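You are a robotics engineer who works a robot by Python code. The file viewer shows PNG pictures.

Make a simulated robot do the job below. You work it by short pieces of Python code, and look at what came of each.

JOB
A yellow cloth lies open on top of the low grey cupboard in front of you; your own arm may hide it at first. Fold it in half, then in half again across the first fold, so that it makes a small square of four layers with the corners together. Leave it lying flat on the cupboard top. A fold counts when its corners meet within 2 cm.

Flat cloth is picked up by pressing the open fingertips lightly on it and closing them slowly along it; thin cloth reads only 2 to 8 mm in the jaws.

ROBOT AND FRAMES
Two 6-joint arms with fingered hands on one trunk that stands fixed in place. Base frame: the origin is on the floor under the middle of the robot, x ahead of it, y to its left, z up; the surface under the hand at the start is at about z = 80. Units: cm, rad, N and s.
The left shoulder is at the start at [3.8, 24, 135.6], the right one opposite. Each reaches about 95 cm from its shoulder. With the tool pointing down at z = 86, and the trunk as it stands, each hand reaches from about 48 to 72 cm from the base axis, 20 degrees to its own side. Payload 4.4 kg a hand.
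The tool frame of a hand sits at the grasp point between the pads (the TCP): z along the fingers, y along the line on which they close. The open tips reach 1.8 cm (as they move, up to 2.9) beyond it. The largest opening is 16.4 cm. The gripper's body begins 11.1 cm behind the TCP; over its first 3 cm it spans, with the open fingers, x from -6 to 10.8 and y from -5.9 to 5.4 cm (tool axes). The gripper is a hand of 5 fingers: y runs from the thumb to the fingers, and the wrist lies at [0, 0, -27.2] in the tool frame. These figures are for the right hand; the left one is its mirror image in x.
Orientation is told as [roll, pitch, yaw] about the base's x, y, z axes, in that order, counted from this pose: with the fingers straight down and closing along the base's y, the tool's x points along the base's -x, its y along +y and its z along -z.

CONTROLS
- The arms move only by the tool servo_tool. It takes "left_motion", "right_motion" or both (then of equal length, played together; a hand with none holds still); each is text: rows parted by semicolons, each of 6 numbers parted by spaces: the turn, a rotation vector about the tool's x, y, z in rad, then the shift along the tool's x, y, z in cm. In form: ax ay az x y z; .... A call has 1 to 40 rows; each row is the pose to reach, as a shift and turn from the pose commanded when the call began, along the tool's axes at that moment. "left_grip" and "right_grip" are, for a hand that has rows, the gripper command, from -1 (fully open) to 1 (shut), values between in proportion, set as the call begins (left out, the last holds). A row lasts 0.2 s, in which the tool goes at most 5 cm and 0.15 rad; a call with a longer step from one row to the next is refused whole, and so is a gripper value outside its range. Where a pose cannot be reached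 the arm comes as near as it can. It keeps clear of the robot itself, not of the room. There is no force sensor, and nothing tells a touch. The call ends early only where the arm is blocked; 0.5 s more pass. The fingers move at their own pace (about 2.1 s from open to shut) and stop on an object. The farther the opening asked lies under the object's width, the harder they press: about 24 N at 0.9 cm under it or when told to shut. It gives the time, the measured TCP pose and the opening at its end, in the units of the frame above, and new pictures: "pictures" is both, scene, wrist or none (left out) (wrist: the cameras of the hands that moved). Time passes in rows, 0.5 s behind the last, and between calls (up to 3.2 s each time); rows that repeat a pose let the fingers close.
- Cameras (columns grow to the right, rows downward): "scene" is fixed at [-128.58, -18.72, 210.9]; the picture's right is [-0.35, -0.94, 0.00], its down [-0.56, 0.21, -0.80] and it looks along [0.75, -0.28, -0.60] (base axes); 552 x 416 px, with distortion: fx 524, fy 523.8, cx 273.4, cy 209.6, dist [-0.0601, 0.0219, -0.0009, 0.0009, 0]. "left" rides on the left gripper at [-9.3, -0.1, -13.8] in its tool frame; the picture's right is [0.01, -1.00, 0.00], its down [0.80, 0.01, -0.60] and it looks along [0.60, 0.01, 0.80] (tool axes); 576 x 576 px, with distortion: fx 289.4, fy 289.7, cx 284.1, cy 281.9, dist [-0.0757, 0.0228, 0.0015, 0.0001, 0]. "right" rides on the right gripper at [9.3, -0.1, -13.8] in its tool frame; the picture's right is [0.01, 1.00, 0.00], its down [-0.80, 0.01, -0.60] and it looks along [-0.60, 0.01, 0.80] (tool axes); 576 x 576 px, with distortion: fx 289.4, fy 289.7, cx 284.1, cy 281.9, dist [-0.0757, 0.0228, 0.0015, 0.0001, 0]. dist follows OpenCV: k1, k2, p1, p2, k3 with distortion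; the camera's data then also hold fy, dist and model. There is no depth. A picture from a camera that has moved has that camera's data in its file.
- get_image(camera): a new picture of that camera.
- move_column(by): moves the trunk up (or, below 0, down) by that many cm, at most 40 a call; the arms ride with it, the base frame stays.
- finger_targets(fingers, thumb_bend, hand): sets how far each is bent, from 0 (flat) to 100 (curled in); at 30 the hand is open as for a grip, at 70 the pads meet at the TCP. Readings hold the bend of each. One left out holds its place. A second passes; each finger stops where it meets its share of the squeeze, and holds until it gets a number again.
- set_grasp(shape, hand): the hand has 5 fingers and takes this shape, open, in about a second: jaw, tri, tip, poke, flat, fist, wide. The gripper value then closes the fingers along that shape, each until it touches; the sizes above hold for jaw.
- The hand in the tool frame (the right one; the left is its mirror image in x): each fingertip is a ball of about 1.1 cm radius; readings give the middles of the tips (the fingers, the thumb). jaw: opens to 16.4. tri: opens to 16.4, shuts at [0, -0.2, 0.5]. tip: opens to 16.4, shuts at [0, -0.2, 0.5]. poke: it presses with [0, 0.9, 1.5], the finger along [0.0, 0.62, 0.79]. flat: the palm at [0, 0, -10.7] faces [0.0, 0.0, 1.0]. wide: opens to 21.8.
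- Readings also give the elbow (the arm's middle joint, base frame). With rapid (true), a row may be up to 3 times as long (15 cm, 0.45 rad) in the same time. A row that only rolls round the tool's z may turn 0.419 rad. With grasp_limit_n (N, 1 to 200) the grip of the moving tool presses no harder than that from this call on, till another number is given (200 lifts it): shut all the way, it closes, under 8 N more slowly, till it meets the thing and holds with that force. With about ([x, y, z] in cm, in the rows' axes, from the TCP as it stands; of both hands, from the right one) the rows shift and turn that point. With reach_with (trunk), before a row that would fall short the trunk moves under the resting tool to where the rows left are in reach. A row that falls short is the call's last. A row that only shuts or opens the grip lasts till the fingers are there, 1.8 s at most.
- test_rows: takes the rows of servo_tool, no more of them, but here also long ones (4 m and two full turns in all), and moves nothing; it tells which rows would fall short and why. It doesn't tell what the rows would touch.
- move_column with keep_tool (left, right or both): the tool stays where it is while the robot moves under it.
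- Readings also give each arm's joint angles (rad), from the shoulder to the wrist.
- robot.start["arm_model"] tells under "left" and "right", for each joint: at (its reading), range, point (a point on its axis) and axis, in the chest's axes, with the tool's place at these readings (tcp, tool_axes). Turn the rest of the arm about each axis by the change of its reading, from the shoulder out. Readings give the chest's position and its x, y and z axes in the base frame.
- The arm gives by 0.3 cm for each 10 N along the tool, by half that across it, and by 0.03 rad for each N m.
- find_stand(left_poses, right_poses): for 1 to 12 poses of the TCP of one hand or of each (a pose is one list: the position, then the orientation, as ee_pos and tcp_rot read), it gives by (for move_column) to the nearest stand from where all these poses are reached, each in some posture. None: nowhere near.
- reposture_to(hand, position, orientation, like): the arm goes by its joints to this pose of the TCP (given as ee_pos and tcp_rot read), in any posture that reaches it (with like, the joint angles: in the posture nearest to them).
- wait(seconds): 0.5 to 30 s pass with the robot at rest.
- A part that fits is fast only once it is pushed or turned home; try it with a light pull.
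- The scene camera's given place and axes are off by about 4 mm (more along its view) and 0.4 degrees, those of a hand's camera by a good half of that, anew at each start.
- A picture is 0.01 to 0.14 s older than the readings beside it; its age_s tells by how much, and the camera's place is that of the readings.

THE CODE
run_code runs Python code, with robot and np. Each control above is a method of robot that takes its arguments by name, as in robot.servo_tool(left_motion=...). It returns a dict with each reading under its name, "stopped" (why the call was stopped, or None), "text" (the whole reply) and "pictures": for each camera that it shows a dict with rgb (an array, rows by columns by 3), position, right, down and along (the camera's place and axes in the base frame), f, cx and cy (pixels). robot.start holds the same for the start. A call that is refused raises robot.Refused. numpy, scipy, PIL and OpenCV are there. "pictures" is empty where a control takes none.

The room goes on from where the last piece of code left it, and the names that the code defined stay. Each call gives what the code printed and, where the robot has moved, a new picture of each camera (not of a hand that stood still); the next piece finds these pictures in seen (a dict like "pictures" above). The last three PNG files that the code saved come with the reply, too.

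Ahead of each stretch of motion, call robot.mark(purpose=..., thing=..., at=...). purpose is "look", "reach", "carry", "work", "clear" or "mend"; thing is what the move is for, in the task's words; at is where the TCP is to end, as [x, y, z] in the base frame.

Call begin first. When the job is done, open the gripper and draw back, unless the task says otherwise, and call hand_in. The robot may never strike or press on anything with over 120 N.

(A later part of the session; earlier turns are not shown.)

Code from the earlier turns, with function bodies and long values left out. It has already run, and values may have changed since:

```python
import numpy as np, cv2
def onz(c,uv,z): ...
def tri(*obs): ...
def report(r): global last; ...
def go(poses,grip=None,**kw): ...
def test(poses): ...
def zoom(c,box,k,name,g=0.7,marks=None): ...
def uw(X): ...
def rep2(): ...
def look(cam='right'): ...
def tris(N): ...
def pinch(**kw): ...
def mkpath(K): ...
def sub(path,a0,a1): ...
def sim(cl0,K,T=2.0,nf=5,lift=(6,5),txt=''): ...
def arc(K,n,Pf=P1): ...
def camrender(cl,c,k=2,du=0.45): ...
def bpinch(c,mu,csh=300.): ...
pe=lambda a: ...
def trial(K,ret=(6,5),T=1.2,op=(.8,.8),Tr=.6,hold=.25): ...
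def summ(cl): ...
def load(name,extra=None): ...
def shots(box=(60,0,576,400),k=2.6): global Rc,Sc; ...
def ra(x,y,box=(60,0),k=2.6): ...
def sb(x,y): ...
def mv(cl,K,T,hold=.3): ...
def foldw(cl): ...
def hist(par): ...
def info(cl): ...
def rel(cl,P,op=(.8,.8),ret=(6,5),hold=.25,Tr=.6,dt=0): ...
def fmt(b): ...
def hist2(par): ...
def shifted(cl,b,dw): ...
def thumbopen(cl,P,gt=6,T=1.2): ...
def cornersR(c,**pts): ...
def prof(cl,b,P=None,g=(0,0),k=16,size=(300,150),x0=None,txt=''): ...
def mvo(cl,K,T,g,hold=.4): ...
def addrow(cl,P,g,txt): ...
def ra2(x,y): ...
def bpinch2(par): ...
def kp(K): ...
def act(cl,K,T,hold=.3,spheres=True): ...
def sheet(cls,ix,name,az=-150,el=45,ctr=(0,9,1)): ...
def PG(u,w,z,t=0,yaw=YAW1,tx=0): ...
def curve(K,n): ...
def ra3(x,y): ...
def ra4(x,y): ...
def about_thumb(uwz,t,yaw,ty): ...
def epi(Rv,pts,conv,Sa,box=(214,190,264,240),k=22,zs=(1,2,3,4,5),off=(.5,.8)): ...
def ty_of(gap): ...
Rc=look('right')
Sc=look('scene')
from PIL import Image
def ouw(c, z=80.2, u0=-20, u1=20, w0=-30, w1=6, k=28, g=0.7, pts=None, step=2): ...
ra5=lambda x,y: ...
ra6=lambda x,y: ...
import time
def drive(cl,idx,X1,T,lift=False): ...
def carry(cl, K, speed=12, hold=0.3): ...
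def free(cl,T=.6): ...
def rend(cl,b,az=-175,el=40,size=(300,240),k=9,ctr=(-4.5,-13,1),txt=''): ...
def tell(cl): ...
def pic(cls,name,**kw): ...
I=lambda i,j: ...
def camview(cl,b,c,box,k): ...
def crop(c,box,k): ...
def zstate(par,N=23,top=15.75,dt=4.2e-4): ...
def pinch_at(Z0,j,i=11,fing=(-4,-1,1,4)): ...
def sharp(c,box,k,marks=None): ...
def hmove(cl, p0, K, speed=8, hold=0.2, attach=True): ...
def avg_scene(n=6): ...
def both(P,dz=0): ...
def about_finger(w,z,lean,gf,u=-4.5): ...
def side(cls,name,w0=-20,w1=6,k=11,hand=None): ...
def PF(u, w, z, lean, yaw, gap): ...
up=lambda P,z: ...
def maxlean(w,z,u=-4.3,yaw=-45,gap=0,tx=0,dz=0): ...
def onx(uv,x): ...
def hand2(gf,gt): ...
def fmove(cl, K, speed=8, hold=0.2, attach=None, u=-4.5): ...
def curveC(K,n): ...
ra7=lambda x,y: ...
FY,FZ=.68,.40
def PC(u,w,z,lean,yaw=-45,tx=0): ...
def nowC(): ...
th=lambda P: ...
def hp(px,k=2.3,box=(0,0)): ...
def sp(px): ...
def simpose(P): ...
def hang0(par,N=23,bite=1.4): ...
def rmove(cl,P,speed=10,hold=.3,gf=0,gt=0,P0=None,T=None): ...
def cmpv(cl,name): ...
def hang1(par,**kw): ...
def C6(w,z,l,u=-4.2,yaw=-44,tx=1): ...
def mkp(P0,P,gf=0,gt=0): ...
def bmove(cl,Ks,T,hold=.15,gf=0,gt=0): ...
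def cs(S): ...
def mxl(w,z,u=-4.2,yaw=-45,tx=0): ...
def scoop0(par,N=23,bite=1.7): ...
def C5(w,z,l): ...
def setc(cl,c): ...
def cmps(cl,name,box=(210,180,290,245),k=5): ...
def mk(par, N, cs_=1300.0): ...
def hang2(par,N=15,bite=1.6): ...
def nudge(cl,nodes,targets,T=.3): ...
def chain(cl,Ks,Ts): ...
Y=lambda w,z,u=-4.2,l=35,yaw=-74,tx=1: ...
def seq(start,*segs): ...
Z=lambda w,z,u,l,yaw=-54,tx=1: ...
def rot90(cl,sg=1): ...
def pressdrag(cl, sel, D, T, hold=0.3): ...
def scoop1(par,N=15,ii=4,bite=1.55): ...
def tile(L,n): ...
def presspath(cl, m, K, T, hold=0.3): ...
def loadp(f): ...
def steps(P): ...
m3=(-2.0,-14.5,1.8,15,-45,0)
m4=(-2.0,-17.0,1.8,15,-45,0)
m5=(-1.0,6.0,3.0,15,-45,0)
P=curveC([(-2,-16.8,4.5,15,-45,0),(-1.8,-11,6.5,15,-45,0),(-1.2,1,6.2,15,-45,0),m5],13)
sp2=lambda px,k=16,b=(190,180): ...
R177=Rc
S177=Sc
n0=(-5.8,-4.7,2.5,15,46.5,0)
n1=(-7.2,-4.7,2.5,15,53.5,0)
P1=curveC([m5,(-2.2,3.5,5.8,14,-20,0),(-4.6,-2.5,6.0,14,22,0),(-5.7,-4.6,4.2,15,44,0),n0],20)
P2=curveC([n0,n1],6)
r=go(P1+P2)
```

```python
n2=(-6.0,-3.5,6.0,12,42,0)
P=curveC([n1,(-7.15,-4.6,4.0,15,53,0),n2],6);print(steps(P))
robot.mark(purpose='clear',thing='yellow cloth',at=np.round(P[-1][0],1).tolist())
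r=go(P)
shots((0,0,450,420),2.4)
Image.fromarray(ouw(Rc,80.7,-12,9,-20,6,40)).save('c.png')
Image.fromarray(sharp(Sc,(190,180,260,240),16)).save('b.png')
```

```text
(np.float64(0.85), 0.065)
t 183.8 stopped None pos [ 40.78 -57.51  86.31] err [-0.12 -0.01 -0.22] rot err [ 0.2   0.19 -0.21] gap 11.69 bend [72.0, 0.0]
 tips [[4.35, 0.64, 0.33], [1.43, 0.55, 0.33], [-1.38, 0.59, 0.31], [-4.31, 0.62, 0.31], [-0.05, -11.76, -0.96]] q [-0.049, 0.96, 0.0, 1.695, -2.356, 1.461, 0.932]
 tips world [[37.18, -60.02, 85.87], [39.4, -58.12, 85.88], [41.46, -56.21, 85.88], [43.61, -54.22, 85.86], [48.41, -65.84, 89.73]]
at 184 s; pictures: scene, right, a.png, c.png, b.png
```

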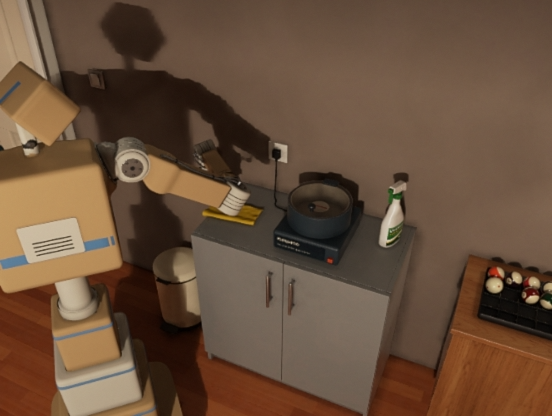

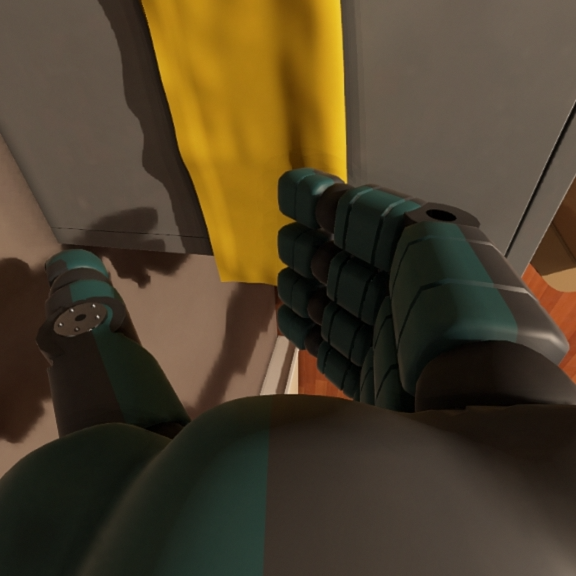

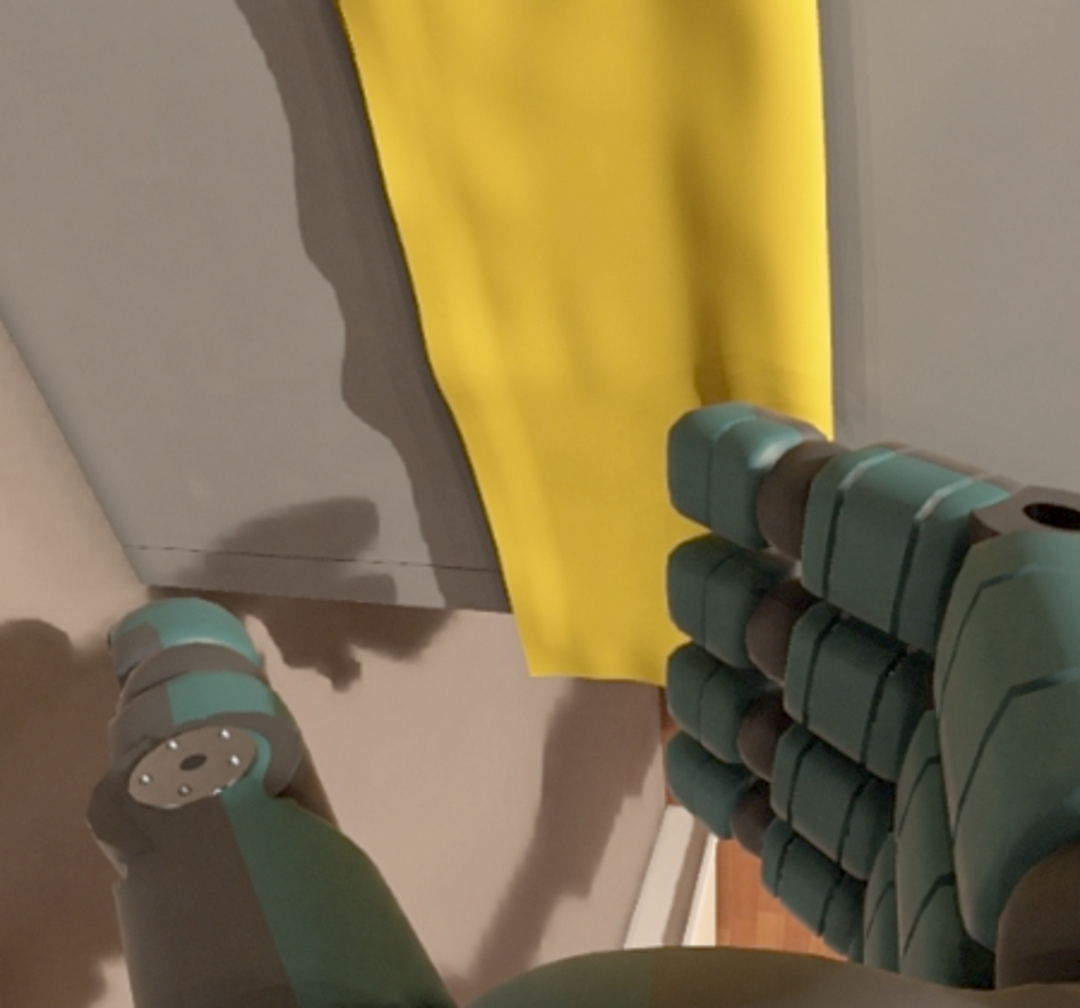

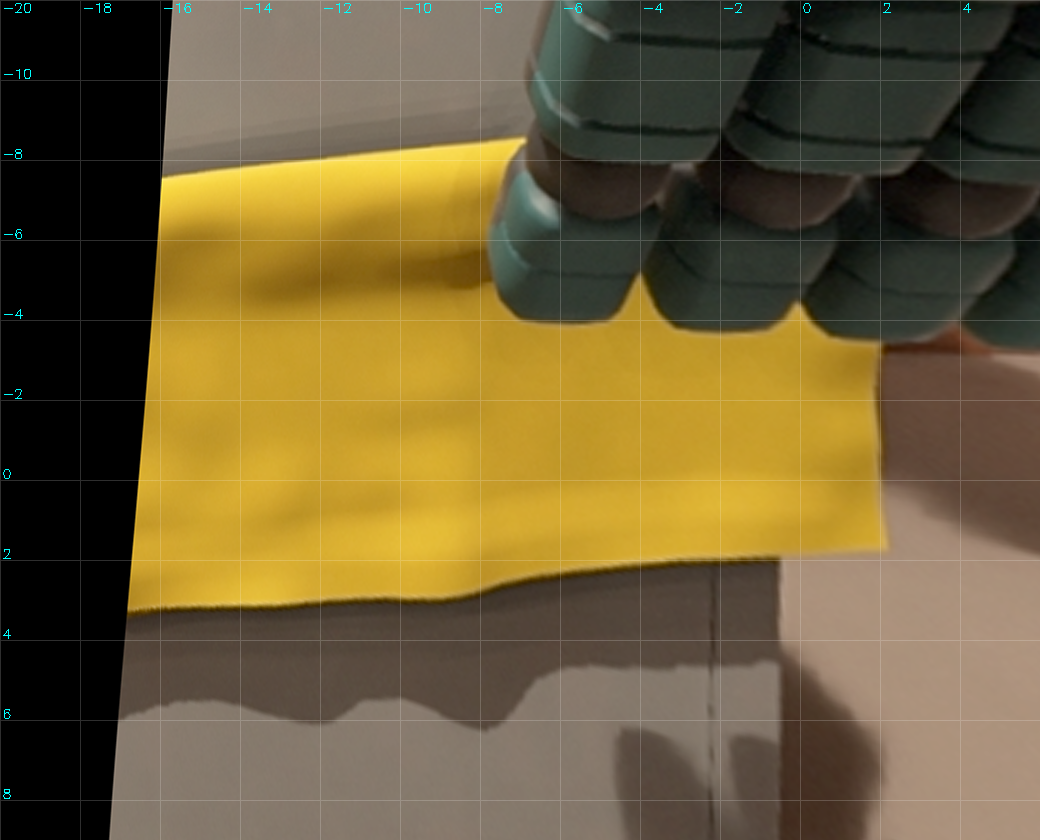

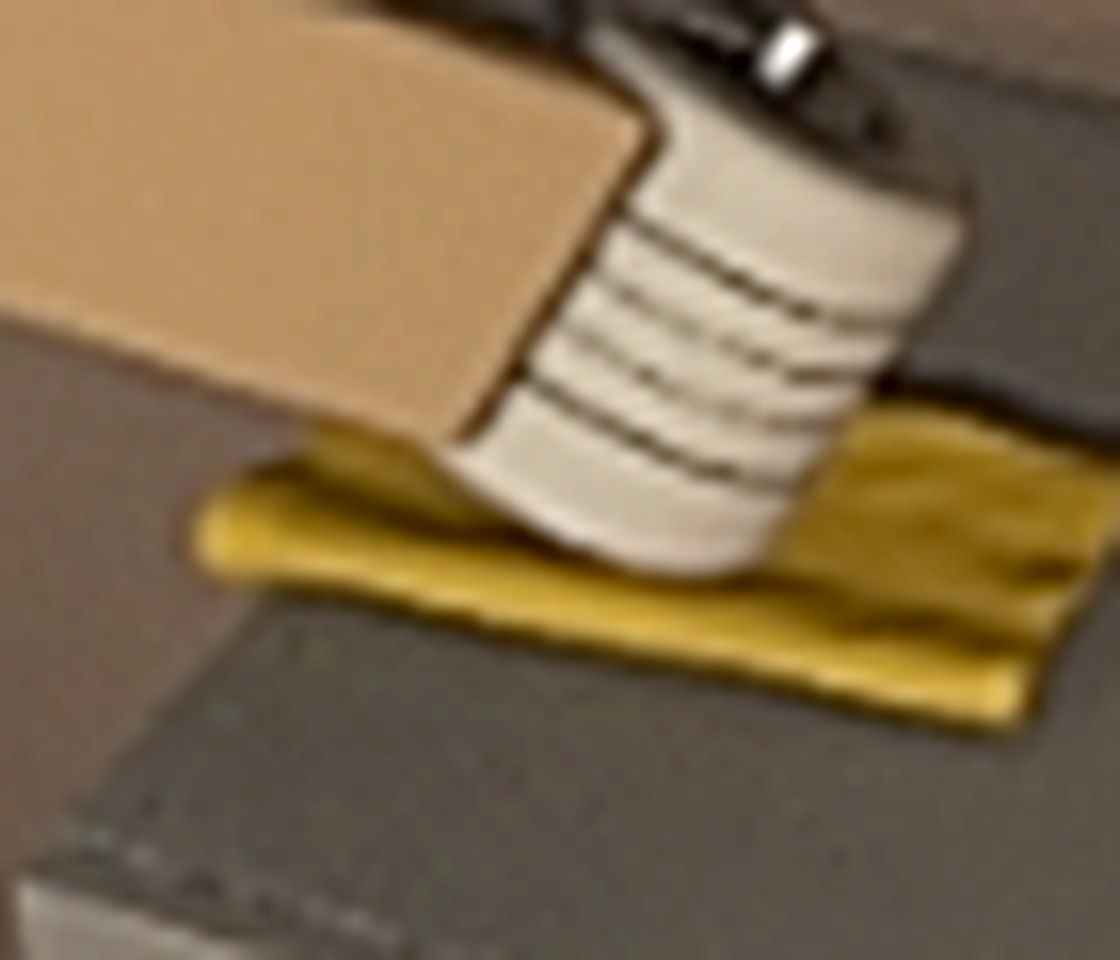

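```python
a=ouw(S177,80.7,-13,8,-24,6,30);b=ouw(Sc,80.7,-13,8,-24,6,30)
Image.fromarray(np.hstack([a,b])).save('a.png')
def foldline(c,ws,z=80.7):
    im=ouw(c,z,-13,0,-24,6,30,g=1,step=100).astype(float);y=im[...,0]+im[...,1]-2*im[...,2];out=[]
    for w in ws:
        col=y[:,int((w+24)*30)-8:int((w+24)*30)+8].mean(1);col[:20]=col[20];th_=(np.median(col[20:50])+col.max())/2;out.append(round(-13+np.argmax(col>th_)/30,2))
    return out
ws=[-18,-14,-10,-6,-3,-1,0.5]
print(foldline(S177,ws));print(foldline(Sc,ws))
```

```text
[np.float64(-7.53), np.float64(-7.53), np.float64(-7.73), np.float64(-7.9), np.float64(-7.9), np.float64(-8.03), np.float64(-8.17)]
[np.float64(-7.57), np.float64(-7.9), np.float64(-8.43), np.float64(-8.9), np.float64(-9.1), np.float64(-9.47), np.float64(-9.83)]
at 184 s; pictures: a.png
```

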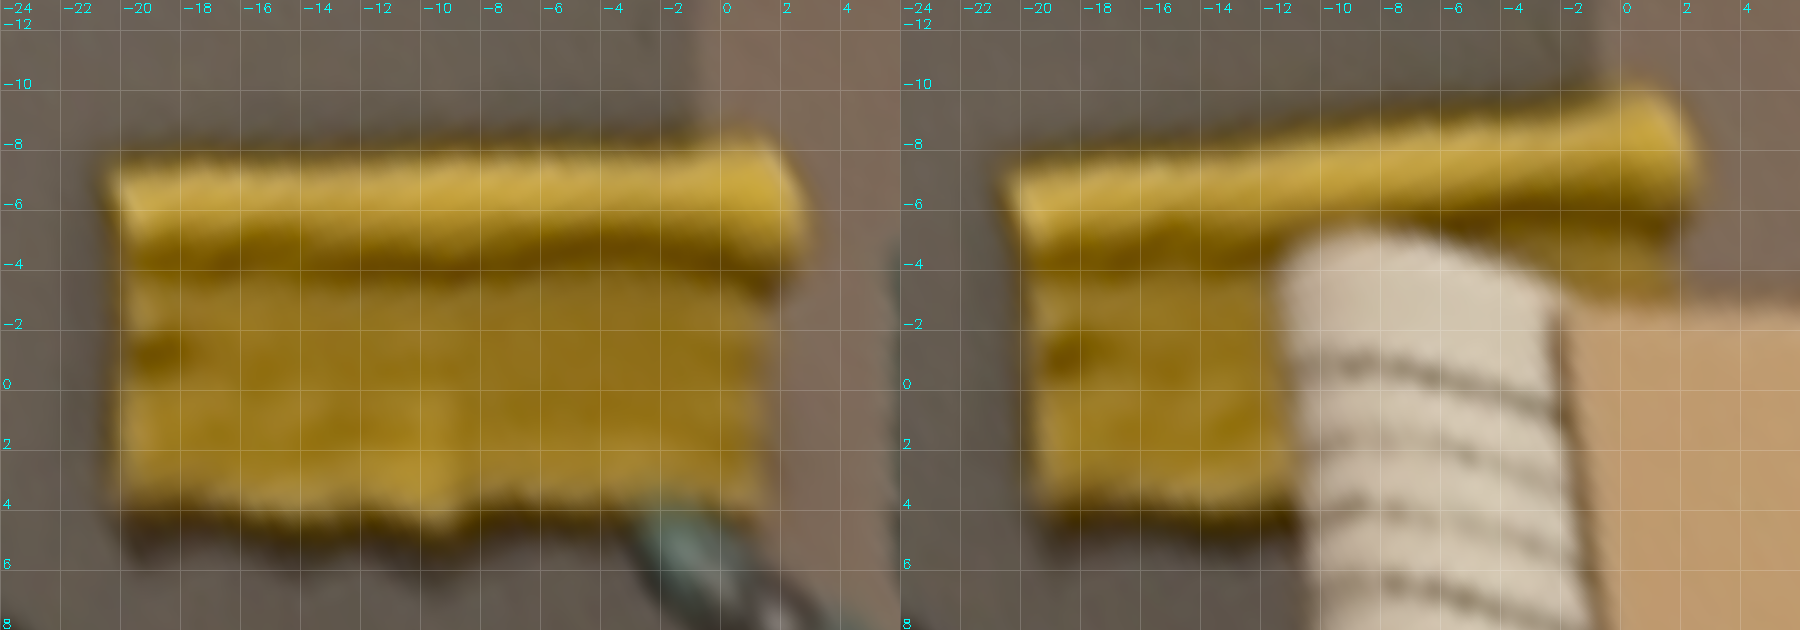

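```python
def folded(par,N,ii,sf_near=9.65,sf_far=11.15,u0=-15.,bite=2.0):
    cl=mk(par,N,cs_=1300. if N<20 else 900.);L=21.7
    a=(cl.x0[:,0]+L/2)/L;s=cl.x0[:,1]+L/2;ang=np.arctan((sf_far-sf_near)/L)
    # coordinates along / across the fold
    t=np.array([np.cos(ang),np.sin(ang)]);n=np.array([-t[1],t[0]]);Pq=np.c_[a*L,s-sf_near];al=Pq@t;d=Pq@n;r=.6
    y=np.zeros_like(d);z=np.zeros_like(d);an=d/r;lo=an<-np.pi/2;hi=an>np.pi/2;m=~(lo|hi)
    y[lo]=r+(-d[lo]-r*np.pi/2);y[m]=r-r*np.cos(an[m]);z[m]=r+r*np.sin(an[m]);e=d[hi]-r*np.pi/2;y[hi]=r+e;z[hi]=np.maximum(.36,2*r-.2*e)
    cl.x=np.repeat(np.c_[al+u0,y-15,z][:,:,None],cl.B,2).astype(np.float32);cl.th=.3
    cl=free(cl,.25)
    # stand the edge up into the pinch
    i=ii*N+N-1;X=cl.x[i].mean(1);u=X[0];wf=X[1]-2.2
    return cl,float(u),float(wf)
def grab(cl,ii,u,wf,lean=22):
    N=cl.N;cl=cl.take(range(cl.B));P0=PC(u,wf+5.5,1.6,lean,-45,0);P1=PC(u,wf,2.2,lean,-45,0)
    p,R=simpose(P1);c=p+R@np.array([0,-.35,.42]);zt=R[:,2];h=cl.h;k=1 if N<20 else 2
    idx=np.array([ii*N+N-1-k,ii*N+N-1]);ex=np.array([(ii+j)*N+N-1 for j in (-k,k,2*k,3*k) if ii+j>=0])
    T=[c,c-zt*h*k]+[c-zt*h*k+np.array([(e//N-ii)*h,0,0]) for e in ex]
    drive(cl,np.r_[idx,ex],np.array(T),.25,lift=True);cl.attach(idx,np.tile(p,(cl.B,1)),np.tile(R,(cl.B,1,1)));cl.P=P1;cl.v*=0
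    return rmove(cl,[P1],T=.05,hold=.15)
def offs(cl):
    for b,c in enumerate(cl.corners()): print(b,'D-A',np.round((c[0]-c[3]).astype(float),1),'C-B',np.round((c[1]-c[2]).astype(float),1),'zmax %.1f'%cl.x[:,2,b].max())
t0=time.time()
parB=[[1.3,.4,0,1.2,.15,1300],[1.6,.4,0,1.2,.2,1300]]
Fd,u_,wf_=folded(parB,15,2);offs(Fd);Gd=grab(Fd,2,u_,wf_);print(u_,wf_)
E=lambda du,dw,z,l=24,yaw=-45:(u_+du,wf_+dw,z,l,yaw,0)
Q=[seq(E(0,0,2.2,22),[E(0,-.8,4.8),E(0,-3,7.6),E(0,-6.5,8.2)],[E(-.3,-3.4,6.6),E(-.6,-1.7,3.9),E(-.6,-1.5,2.3)]),
   seq(E(0,0,2.2,22),[E(0,-.8,4.6),E(.2,-2.6,6.4),E(0,-4.6,6.2)],[E(-.3,-3.2,5),E(-.6,-1.9,3.4),E(-.6,-1.5,2.3)]),
   seq(E(0,0,2.2,22),[E(.4,-.8,4.6),E(1,-2.8,7),E(.6,-5.5,7)],[E(-.3,-3.2,5.6),E(-.9,-1.7,3.6),E(-.8,-1.5,2.3)])]
res=chain(Gd.take([0,1]*3),[Q[0]]*2+[Q[1]]*2+[Q[2]]*2,[.8,.7])
def letgo(cl,k):
    cl=cl.take(range(cl.B));cl.ai=None;K=[k,(k[0],k[1]+2.4,2.7,16,-45,0),(k[0],k[1]+4.8,2.75,6,-45,0),(k[0],k[1]+6.4,3.3,0,-45,0),(k[0],k[1]+7,7,0,-45,0)]
    return bmove(cl,[K]*cl.B,.7,.2,gt=1.8)
res.append(letgo(res[-1],Q[0][-1][-1]));offs(res[-1]);print(time.time()-t0)
pic([Gd.take([0,1]*3)]+res,'a.png',az=150,el=35,ctr=(-4.5,-10,2),size=(260,190),k=8)
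```

```text
0 D-A [1.5 2.4 0. ] C-B [ 1.4 -0.6  0. ] zmax 1.5
1 D-A [ 1.5  2.4 -0. ] C-B [ 1.4 -0.6  0.1] zmax 1.5
-11.08914566040039 -5.961777687072754
0 D-A [ 1.9 -1.   0.3] C-B [-3.  -0.3  0.3] zmax 3.3
1 D-A [ 1.2 -1.3  0.3] C-B [-2.9 -0.1  0.3] zmax 2.8
2 D-A [-0.  -0.   0.3] C-B [-0.  -0.   0.3] zmax 0.3
3 D-A [-0.  -0.1  0.3] C-B [-0.1 -0.   0.3] zmax 0.5
4 D-A [ 0.  -0.   0.3] C-B [-0.  -0.   0.3] zmax 0.3
5 D-A [-0.  -0.   0.3] C-B [-0.1 -0.   0.3] zmax 0.4
19.361828088760376
at 184 s; pictures: a.png
```

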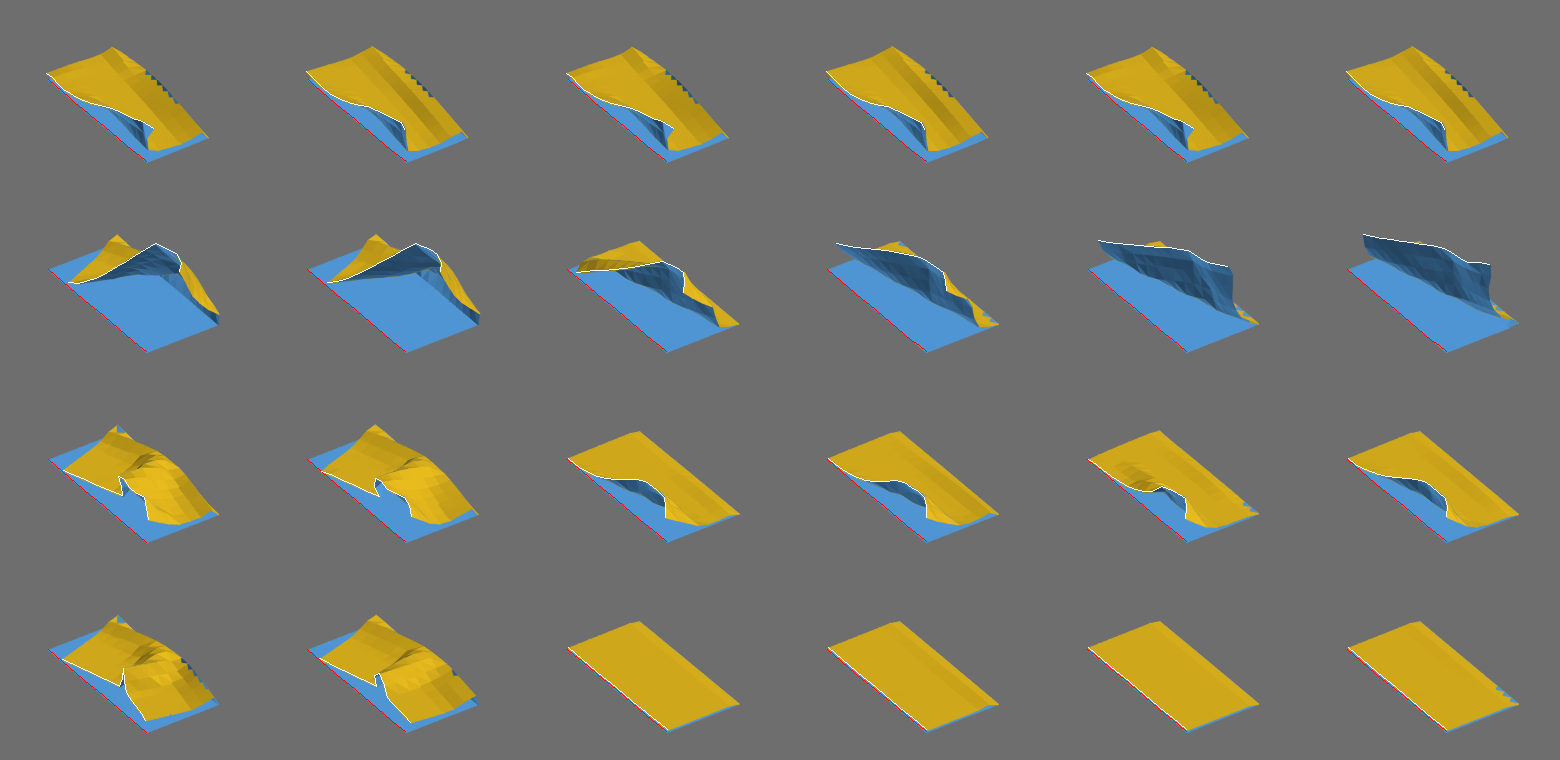

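```python
import inspect, time
print(nowC())
print(last['text'])
```

```text
[-6.  -3.5  6. ]
clock: 183.8
left_ee_pos: [65.38, 24.1, 97.65]
left_tcp_rot: [0.003, 0.003, -0.001]
left_finger_gap: 16.38
left_shape: jaw
left_bend: [30.0, 30.0]
left_fingertips: [[-4.3, 9.18, 0.61], [-1.34, 9.39, 0.63], [1.46, 9.25, 0.63], [4.26, 9.32, 0.59], [-0.11, -9.66, 0.21]]
left_joint angles: [0.904, 0.251, 0.0, 1.065, 0.288, -1.934, 1.717]
left_elbow: [33.34, 28.12, 116.59]
right_ee_pos: [40.78, -57.51, 86.31]
right_tcp_rot: [-0.213, 0.004, 0.736]
right_finger_gap: 11.69
right_shape: fingers
right_bend: [72.0, 0.0]
right_fingertips: [[4.35, 0.64, 0.33], [1.43, 0.55, 0.33], [-1.38, 0.59, 0.31], [-4.31, 0.62, 0.31], [-0.05, -11.76, -0.96]]
right_joint angles: [-0.049, 0.96, 0.0, 1.695, -2.356, 1.461, 0.932]
right_elbow: [3.45, -53.1, 114.18]
right joints allow a turn about the tool's z of: [2.094, -3.84]
trunk travel left (down, up): [-60.0, 14.2]
chest position: [0.99, -0.3, 134.6]
chest axes: [[0.9999, -0.0001, -0.0107], [0.0001, 1.0, 0.0023], [0.0107, -0.0023, 0.9999]]
at 184 s; pictures: none, as the robot has not moved
```

```python
print(FY,FZ)
shots((0,0,576,576),2.0)
```

```text
0.68 0.4
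at 184 s; pictures: a.png, b.png
```

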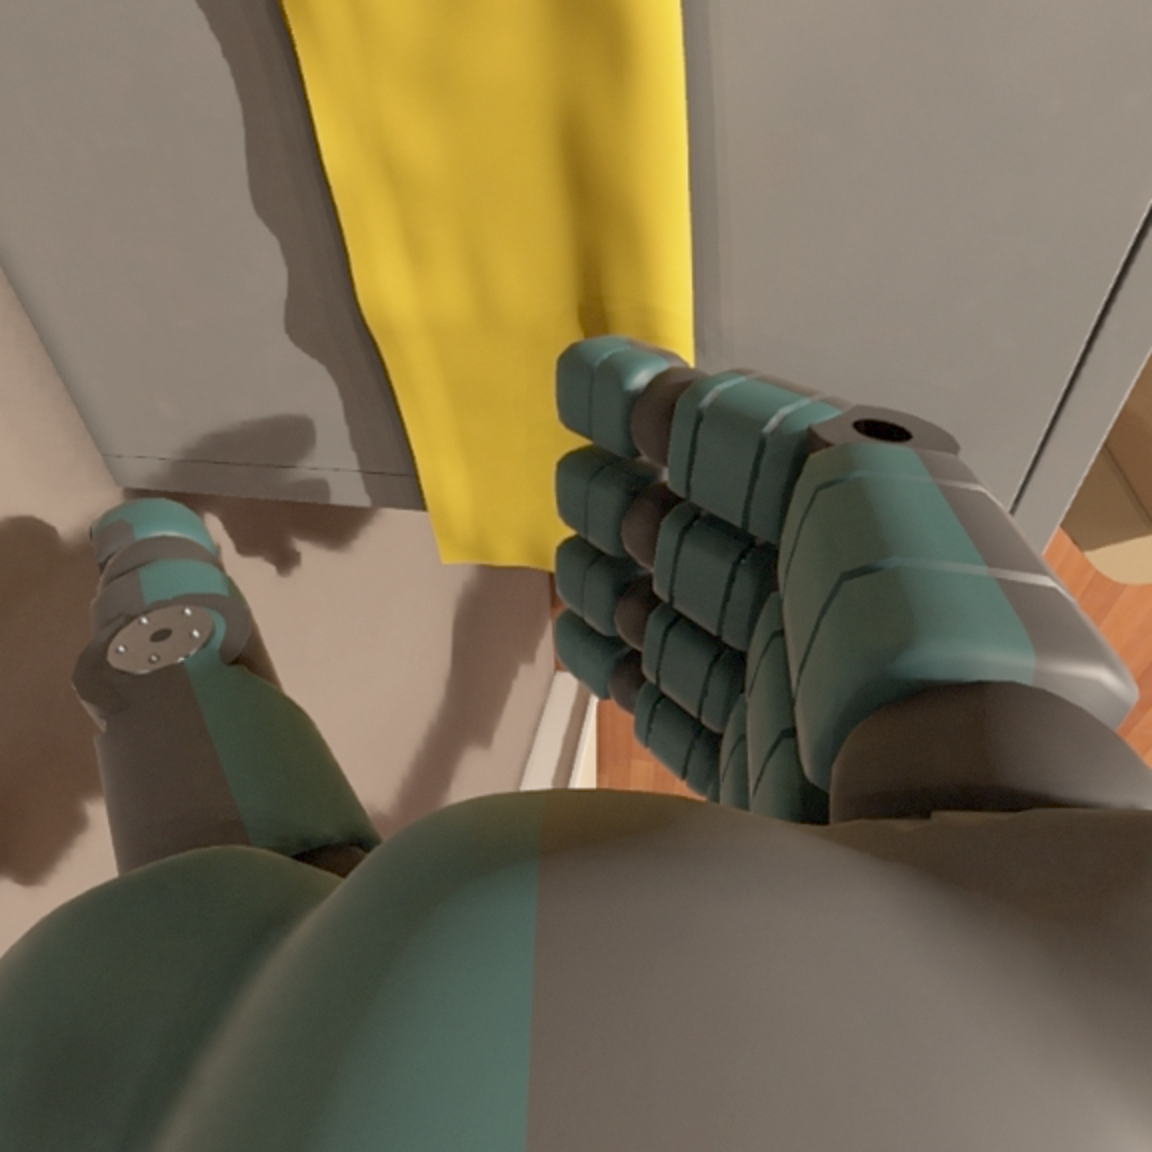

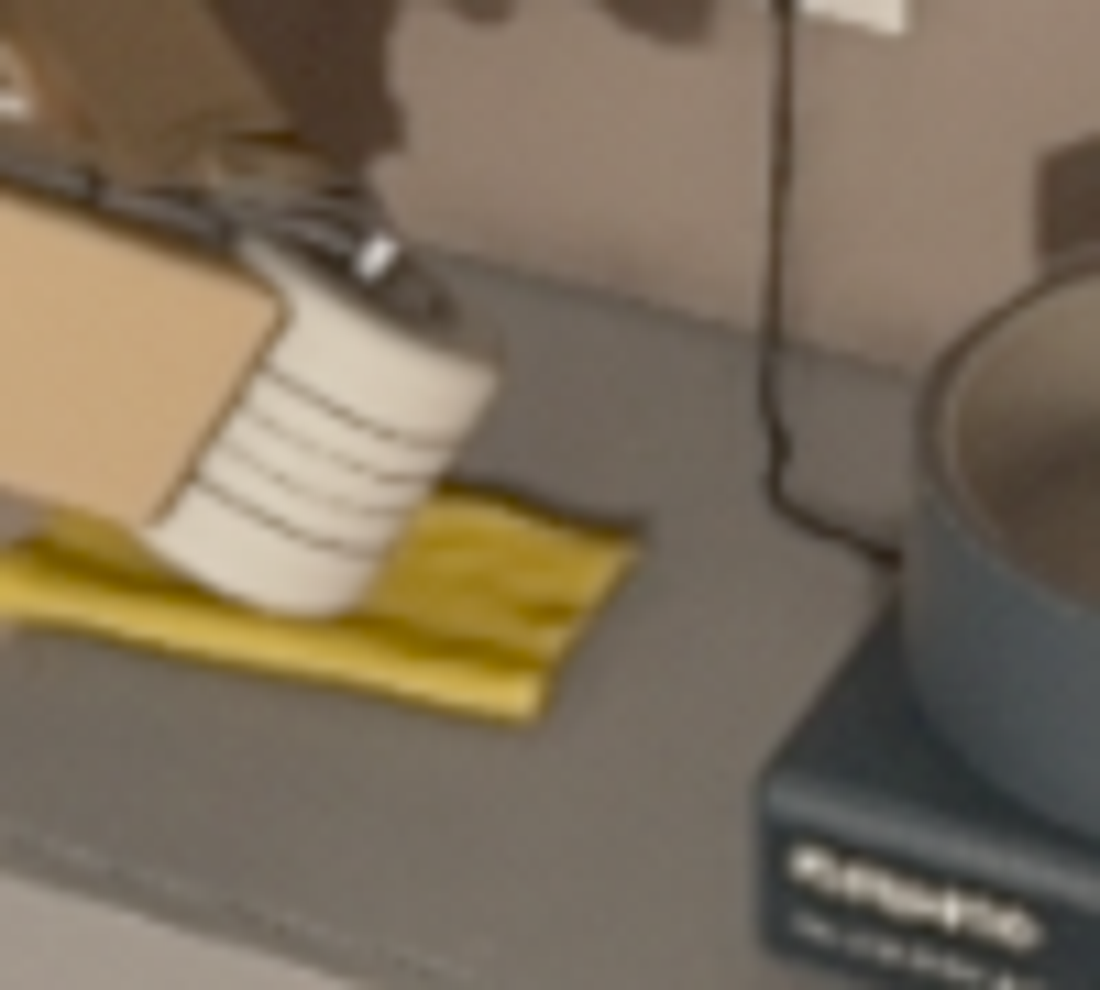

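```python
import linecache
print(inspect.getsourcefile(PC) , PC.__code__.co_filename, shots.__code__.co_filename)
ks=[k for k in linecache.cache.keys() if not k.endswith('.py')]
print(len(ks),ks[:5],ks[-5:])
zoom(Sc,(120,60,420,360),3.6,'b.png',0.7)
Image.fromarray(ouw(Rc,80.6,-14,8,-20,6,40)).save('a.png')
```

```text
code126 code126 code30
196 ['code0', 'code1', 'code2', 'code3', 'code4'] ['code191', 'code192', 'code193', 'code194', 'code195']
at 184 s; pictures: b.png, a.png
```

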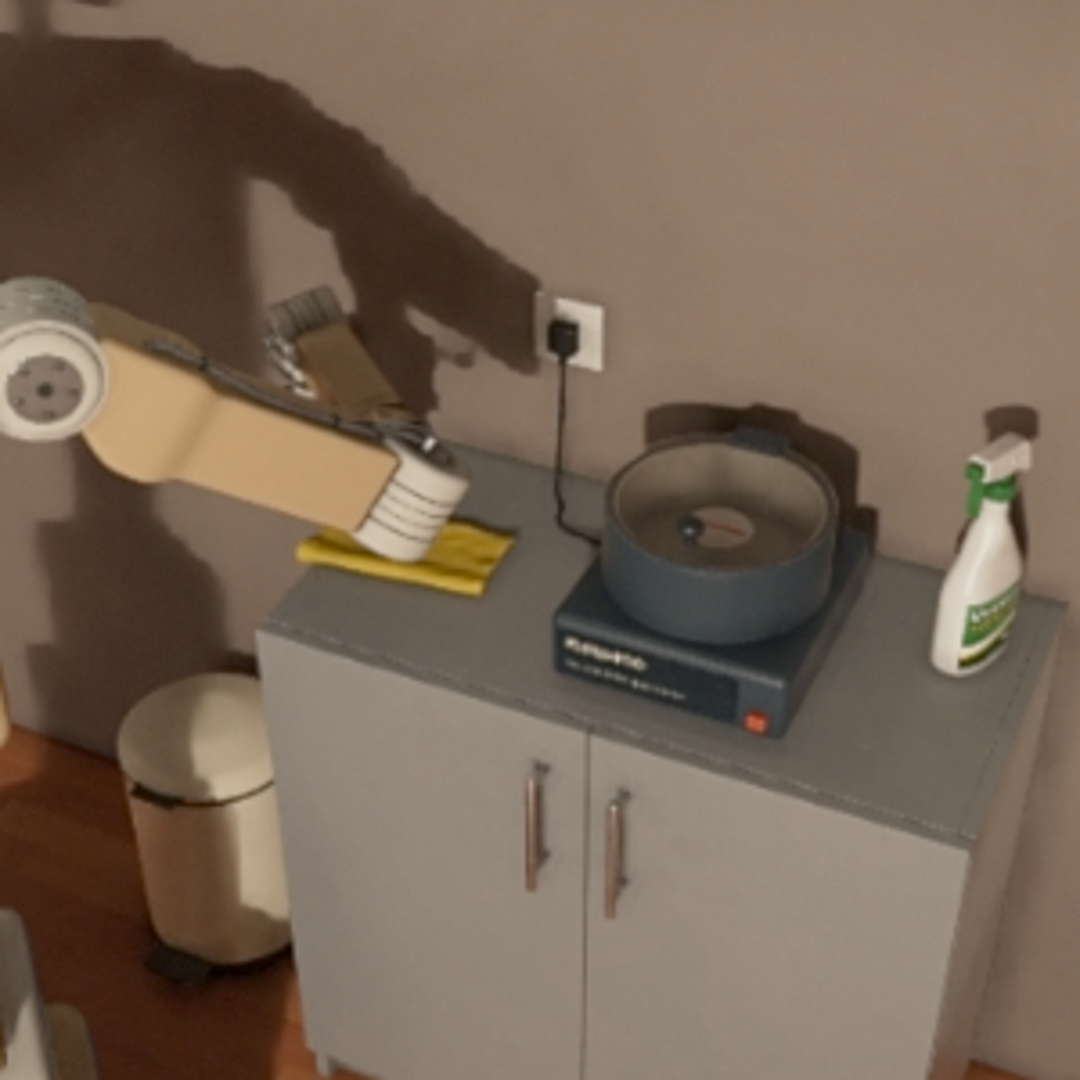

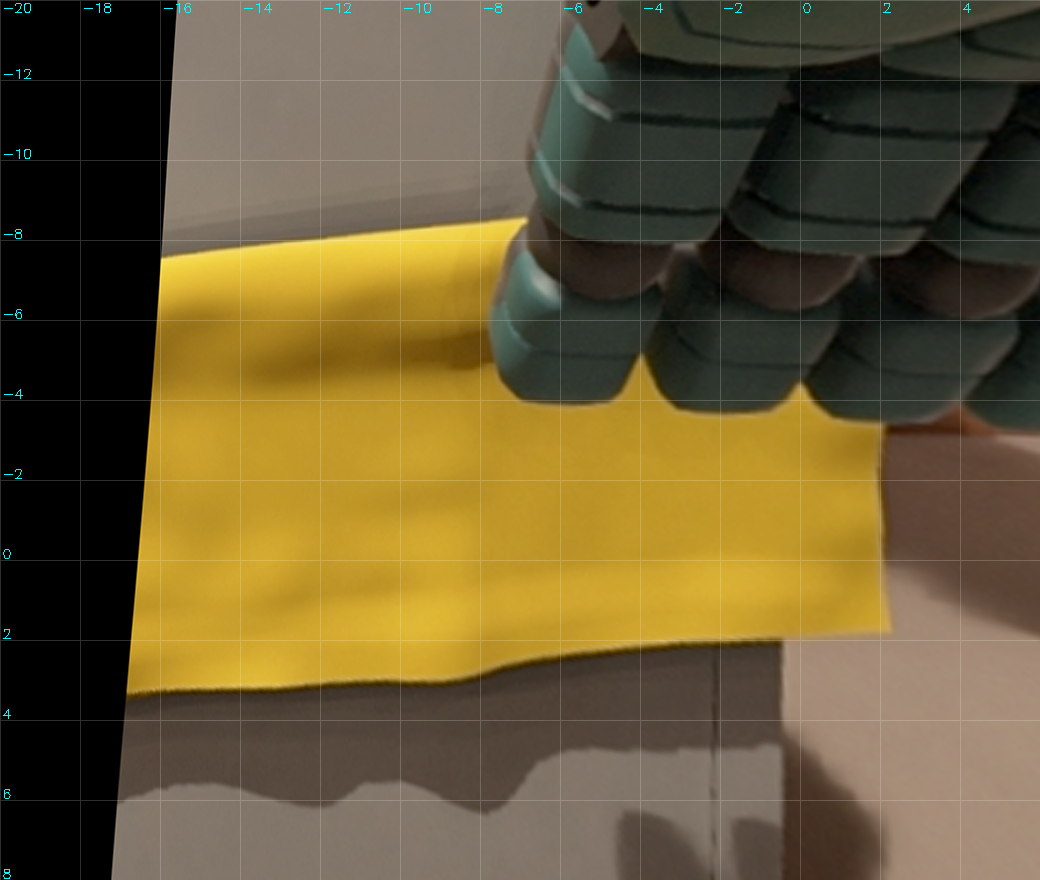

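```python
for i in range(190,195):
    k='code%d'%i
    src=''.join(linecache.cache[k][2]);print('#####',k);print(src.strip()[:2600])
qn=np.array(last['right_joint angles'])
for u,z in [(-25.5,2),(-24,-1.5),(-22,2),(-20,8),(-14,12),(-8,10),(-2,4)]:
    print(u,z,[mxl(w,z,u,45) for w in (-6,-10,-14)])
print('left edge',[ (u,mxl(4,-1.5,u,-45)) for u in (-16,-12,-8,-4,0)])
```

```text
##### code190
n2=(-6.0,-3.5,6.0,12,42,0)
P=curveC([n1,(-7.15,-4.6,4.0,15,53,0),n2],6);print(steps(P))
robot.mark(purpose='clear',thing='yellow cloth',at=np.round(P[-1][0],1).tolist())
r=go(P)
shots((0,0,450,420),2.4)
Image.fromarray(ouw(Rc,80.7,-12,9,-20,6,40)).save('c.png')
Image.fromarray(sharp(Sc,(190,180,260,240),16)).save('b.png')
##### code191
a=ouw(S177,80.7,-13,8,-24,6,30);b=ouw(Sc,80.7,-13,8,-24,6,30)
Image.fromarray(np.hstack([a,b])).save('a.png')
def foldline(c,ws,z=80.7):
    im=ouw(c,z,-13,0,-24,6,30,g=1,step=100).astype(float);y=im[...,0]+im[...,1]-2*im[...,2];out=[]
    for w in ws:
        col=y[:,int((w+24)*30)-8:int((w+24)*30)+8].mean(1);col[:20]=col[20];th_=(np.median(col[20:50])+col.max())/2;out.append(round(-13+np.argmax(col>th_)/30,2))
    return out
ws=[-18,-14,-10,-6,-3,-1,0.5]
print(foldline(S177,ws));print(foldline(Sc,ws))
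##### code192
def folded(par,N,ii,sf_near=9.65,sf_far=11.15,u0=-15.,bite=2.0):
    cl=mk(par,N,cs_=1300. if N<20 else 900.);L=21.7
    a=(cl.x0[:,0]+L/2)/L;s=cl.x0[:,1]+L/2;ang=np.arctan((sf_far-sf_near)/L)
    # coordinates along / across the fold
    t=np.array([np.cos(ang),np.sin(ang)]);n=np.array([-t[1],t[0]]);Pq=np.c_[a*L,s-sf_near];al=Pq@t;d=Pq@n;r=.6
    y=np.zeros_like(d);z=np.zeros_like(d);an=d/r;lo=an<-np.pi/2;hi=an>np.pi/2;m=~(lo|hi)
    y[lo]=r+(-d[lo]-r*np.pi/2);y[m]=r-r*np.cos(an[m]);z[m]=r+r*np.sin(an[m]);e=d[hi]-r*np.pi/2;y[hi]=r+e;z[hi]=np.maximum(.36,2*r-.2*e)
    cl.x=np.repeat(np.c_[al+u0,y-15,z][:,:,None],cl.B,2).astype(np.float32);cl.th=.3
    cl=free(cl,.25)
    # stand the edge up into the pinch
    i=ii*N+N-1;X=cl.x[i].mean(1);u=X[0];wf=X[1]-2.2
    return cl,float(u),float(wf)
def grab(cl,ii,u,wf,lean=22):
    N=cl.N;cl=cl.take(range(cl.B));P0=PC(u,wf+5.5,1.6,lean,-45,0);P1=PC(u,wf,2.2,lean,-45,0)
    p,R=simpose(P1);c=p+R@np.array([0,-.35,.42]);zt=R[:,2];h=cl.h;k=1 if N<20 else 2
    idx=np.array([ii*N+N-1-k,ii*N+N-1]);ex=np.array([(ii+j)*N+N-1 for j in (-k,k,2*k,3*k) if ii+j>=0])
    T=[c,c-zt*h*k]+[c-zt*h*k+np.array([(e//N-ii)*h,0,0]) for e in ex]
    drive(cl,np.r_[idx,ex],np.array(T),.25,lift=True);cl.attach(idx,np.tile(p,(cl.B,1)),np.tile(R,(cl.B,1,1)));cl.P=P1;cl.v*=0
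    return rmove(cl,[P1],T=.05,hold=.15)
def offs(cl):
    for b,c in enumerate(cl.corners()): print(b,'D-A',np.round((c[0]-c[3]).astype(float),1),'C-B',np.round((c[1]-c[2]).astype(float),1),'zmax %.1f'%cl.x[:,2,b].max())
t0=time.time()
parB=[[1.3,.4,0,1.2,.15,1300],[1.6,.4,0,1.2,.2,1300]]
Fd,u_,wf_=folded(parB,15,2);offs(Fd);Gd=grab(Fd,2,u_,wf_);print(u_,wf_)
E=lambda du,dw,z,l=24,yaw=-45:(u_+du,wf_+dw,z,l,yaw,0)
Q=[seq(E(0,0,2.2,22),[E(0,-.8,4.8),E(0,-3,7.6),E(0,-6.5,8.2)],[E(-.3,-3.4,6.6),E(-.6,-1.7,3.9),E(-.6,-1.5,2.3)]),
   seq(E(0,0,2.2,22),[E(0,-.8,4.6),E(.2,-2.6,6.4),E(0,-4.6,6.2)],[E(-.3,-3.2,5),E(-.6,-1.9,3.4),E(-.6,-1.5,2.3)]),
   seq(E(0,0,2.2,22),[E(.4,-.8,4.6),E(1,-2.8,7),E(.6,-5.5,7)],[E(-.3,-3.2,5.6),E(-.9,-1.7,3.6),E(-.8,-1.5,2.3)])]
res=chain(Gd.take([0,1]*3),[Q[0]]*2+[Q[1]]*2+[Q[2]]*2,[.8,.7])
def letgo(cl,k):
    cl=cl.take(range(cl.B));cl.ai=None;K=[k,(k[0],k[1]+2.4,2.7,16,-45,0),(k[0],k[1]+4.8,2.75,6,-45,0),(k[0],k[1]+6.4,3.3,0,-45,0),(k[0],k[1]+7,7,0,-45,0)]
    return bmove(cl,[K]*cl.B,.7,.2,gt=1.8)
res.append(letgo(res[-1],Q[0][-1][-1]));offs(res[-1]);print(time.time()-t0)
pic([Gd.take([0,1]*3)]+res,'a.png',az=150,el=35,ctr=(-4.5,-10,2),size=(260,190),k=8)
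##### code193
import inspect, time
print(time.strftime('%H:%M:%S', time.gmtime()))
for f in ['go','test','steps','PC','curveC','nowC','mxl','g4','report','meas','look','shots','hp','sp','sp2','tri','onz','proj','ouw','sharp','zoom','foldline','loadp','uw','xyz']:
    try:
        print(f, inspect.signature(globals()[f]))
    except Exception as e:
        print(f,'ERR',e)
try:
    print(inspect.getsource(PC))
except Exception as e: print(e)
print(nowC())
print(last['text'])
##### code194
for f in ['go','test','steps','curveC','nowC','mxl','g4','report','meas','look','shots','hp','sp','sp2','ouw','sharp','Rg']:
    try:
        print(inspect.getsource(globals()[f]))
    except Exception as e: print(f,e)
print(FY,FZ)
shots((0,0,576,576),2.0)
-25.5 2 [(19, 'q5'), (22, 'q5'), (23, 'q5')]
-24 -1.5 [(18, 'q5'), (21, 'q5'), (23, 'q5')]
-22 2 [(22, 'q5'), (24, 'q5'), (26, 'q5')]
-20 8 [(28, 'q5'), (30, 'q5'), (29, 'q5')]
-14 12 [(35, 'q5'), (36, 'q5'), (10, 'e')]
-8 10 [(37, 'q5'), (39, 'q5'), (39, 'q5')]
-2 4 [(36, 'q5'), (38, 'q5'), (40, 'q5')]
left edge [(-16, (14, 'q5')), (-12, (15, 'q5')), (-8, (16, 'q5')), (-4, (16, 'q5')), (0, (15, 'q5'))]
at 184 s; pictures: none, as the robot has not moved
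```

```python
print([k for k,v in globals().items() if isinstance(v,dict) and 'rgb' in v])
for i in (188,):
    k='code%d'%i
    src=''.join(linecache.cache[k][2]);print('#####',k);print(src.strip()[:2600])
print(np.round(uw(np.array(Rc['position'])),2))
Image.fromarray(sharp(Rc,(170,150,310,300),7)).save('a.png')
```

```text
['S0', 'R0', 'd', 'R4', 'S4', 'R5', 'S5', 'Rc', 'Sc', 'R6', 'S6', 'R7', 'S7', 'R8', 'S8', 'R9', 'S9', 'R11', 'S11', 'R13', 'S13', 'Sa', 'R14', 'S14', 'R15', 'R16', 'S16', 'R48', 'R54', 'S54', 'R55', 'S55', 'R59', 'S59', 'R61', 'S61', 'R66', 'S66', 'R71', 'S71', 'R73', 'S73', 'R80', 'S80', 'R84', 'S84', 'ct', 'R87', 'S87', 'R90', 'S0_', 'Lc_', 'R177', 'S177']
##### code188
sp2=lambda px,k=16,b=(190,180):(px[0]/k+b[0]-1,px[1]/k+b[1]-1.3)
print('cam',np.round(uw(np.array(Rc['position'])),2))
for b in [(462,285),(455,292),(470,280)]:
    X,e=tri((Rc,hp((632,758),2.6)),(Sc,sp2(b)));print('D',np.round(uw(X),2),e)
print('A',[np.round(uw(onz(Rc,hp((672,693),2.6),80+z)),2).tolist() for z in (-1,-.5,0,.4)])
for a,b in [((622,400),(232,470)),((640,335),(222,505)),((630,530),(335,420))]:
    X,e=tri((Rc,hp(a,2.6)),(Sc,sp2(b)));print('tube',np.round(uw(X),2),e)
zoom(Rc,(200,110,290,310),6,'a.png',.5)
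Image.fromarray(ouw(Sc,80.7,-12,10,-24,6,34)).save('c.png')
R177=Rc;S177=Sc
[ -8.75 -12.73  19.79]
at 184 s; pictures: a.png
```

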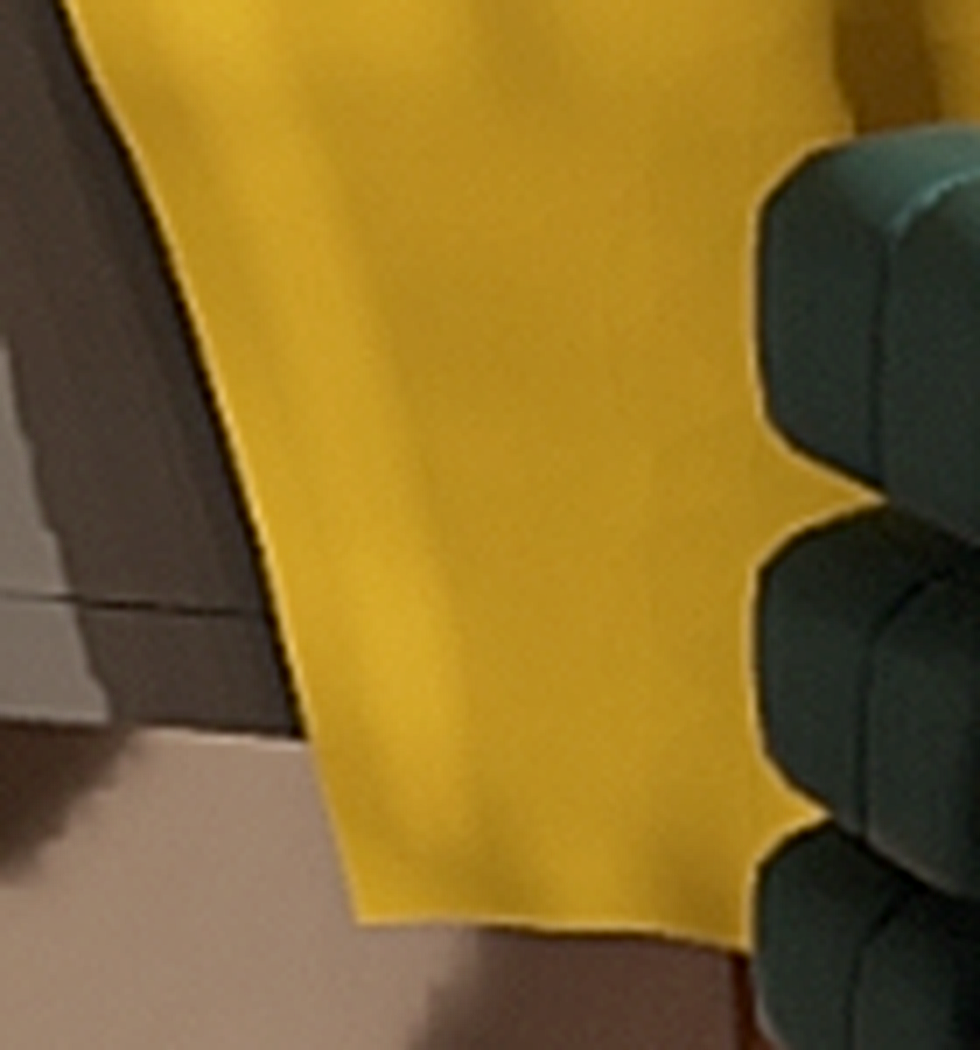

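```python
print(np.round(uw(np.array(R177['position'])),2))
Image.fromarray(sharp(R177,(150,110,300,310),5)).save('a.png')
Image.fromarray(ouw(R177,80.4,-12,6,-16,6,44)).save('b.png')
```

```text
[-10.45   8.97  16.59]
at 184 s; pictures: a.png, b.png
```

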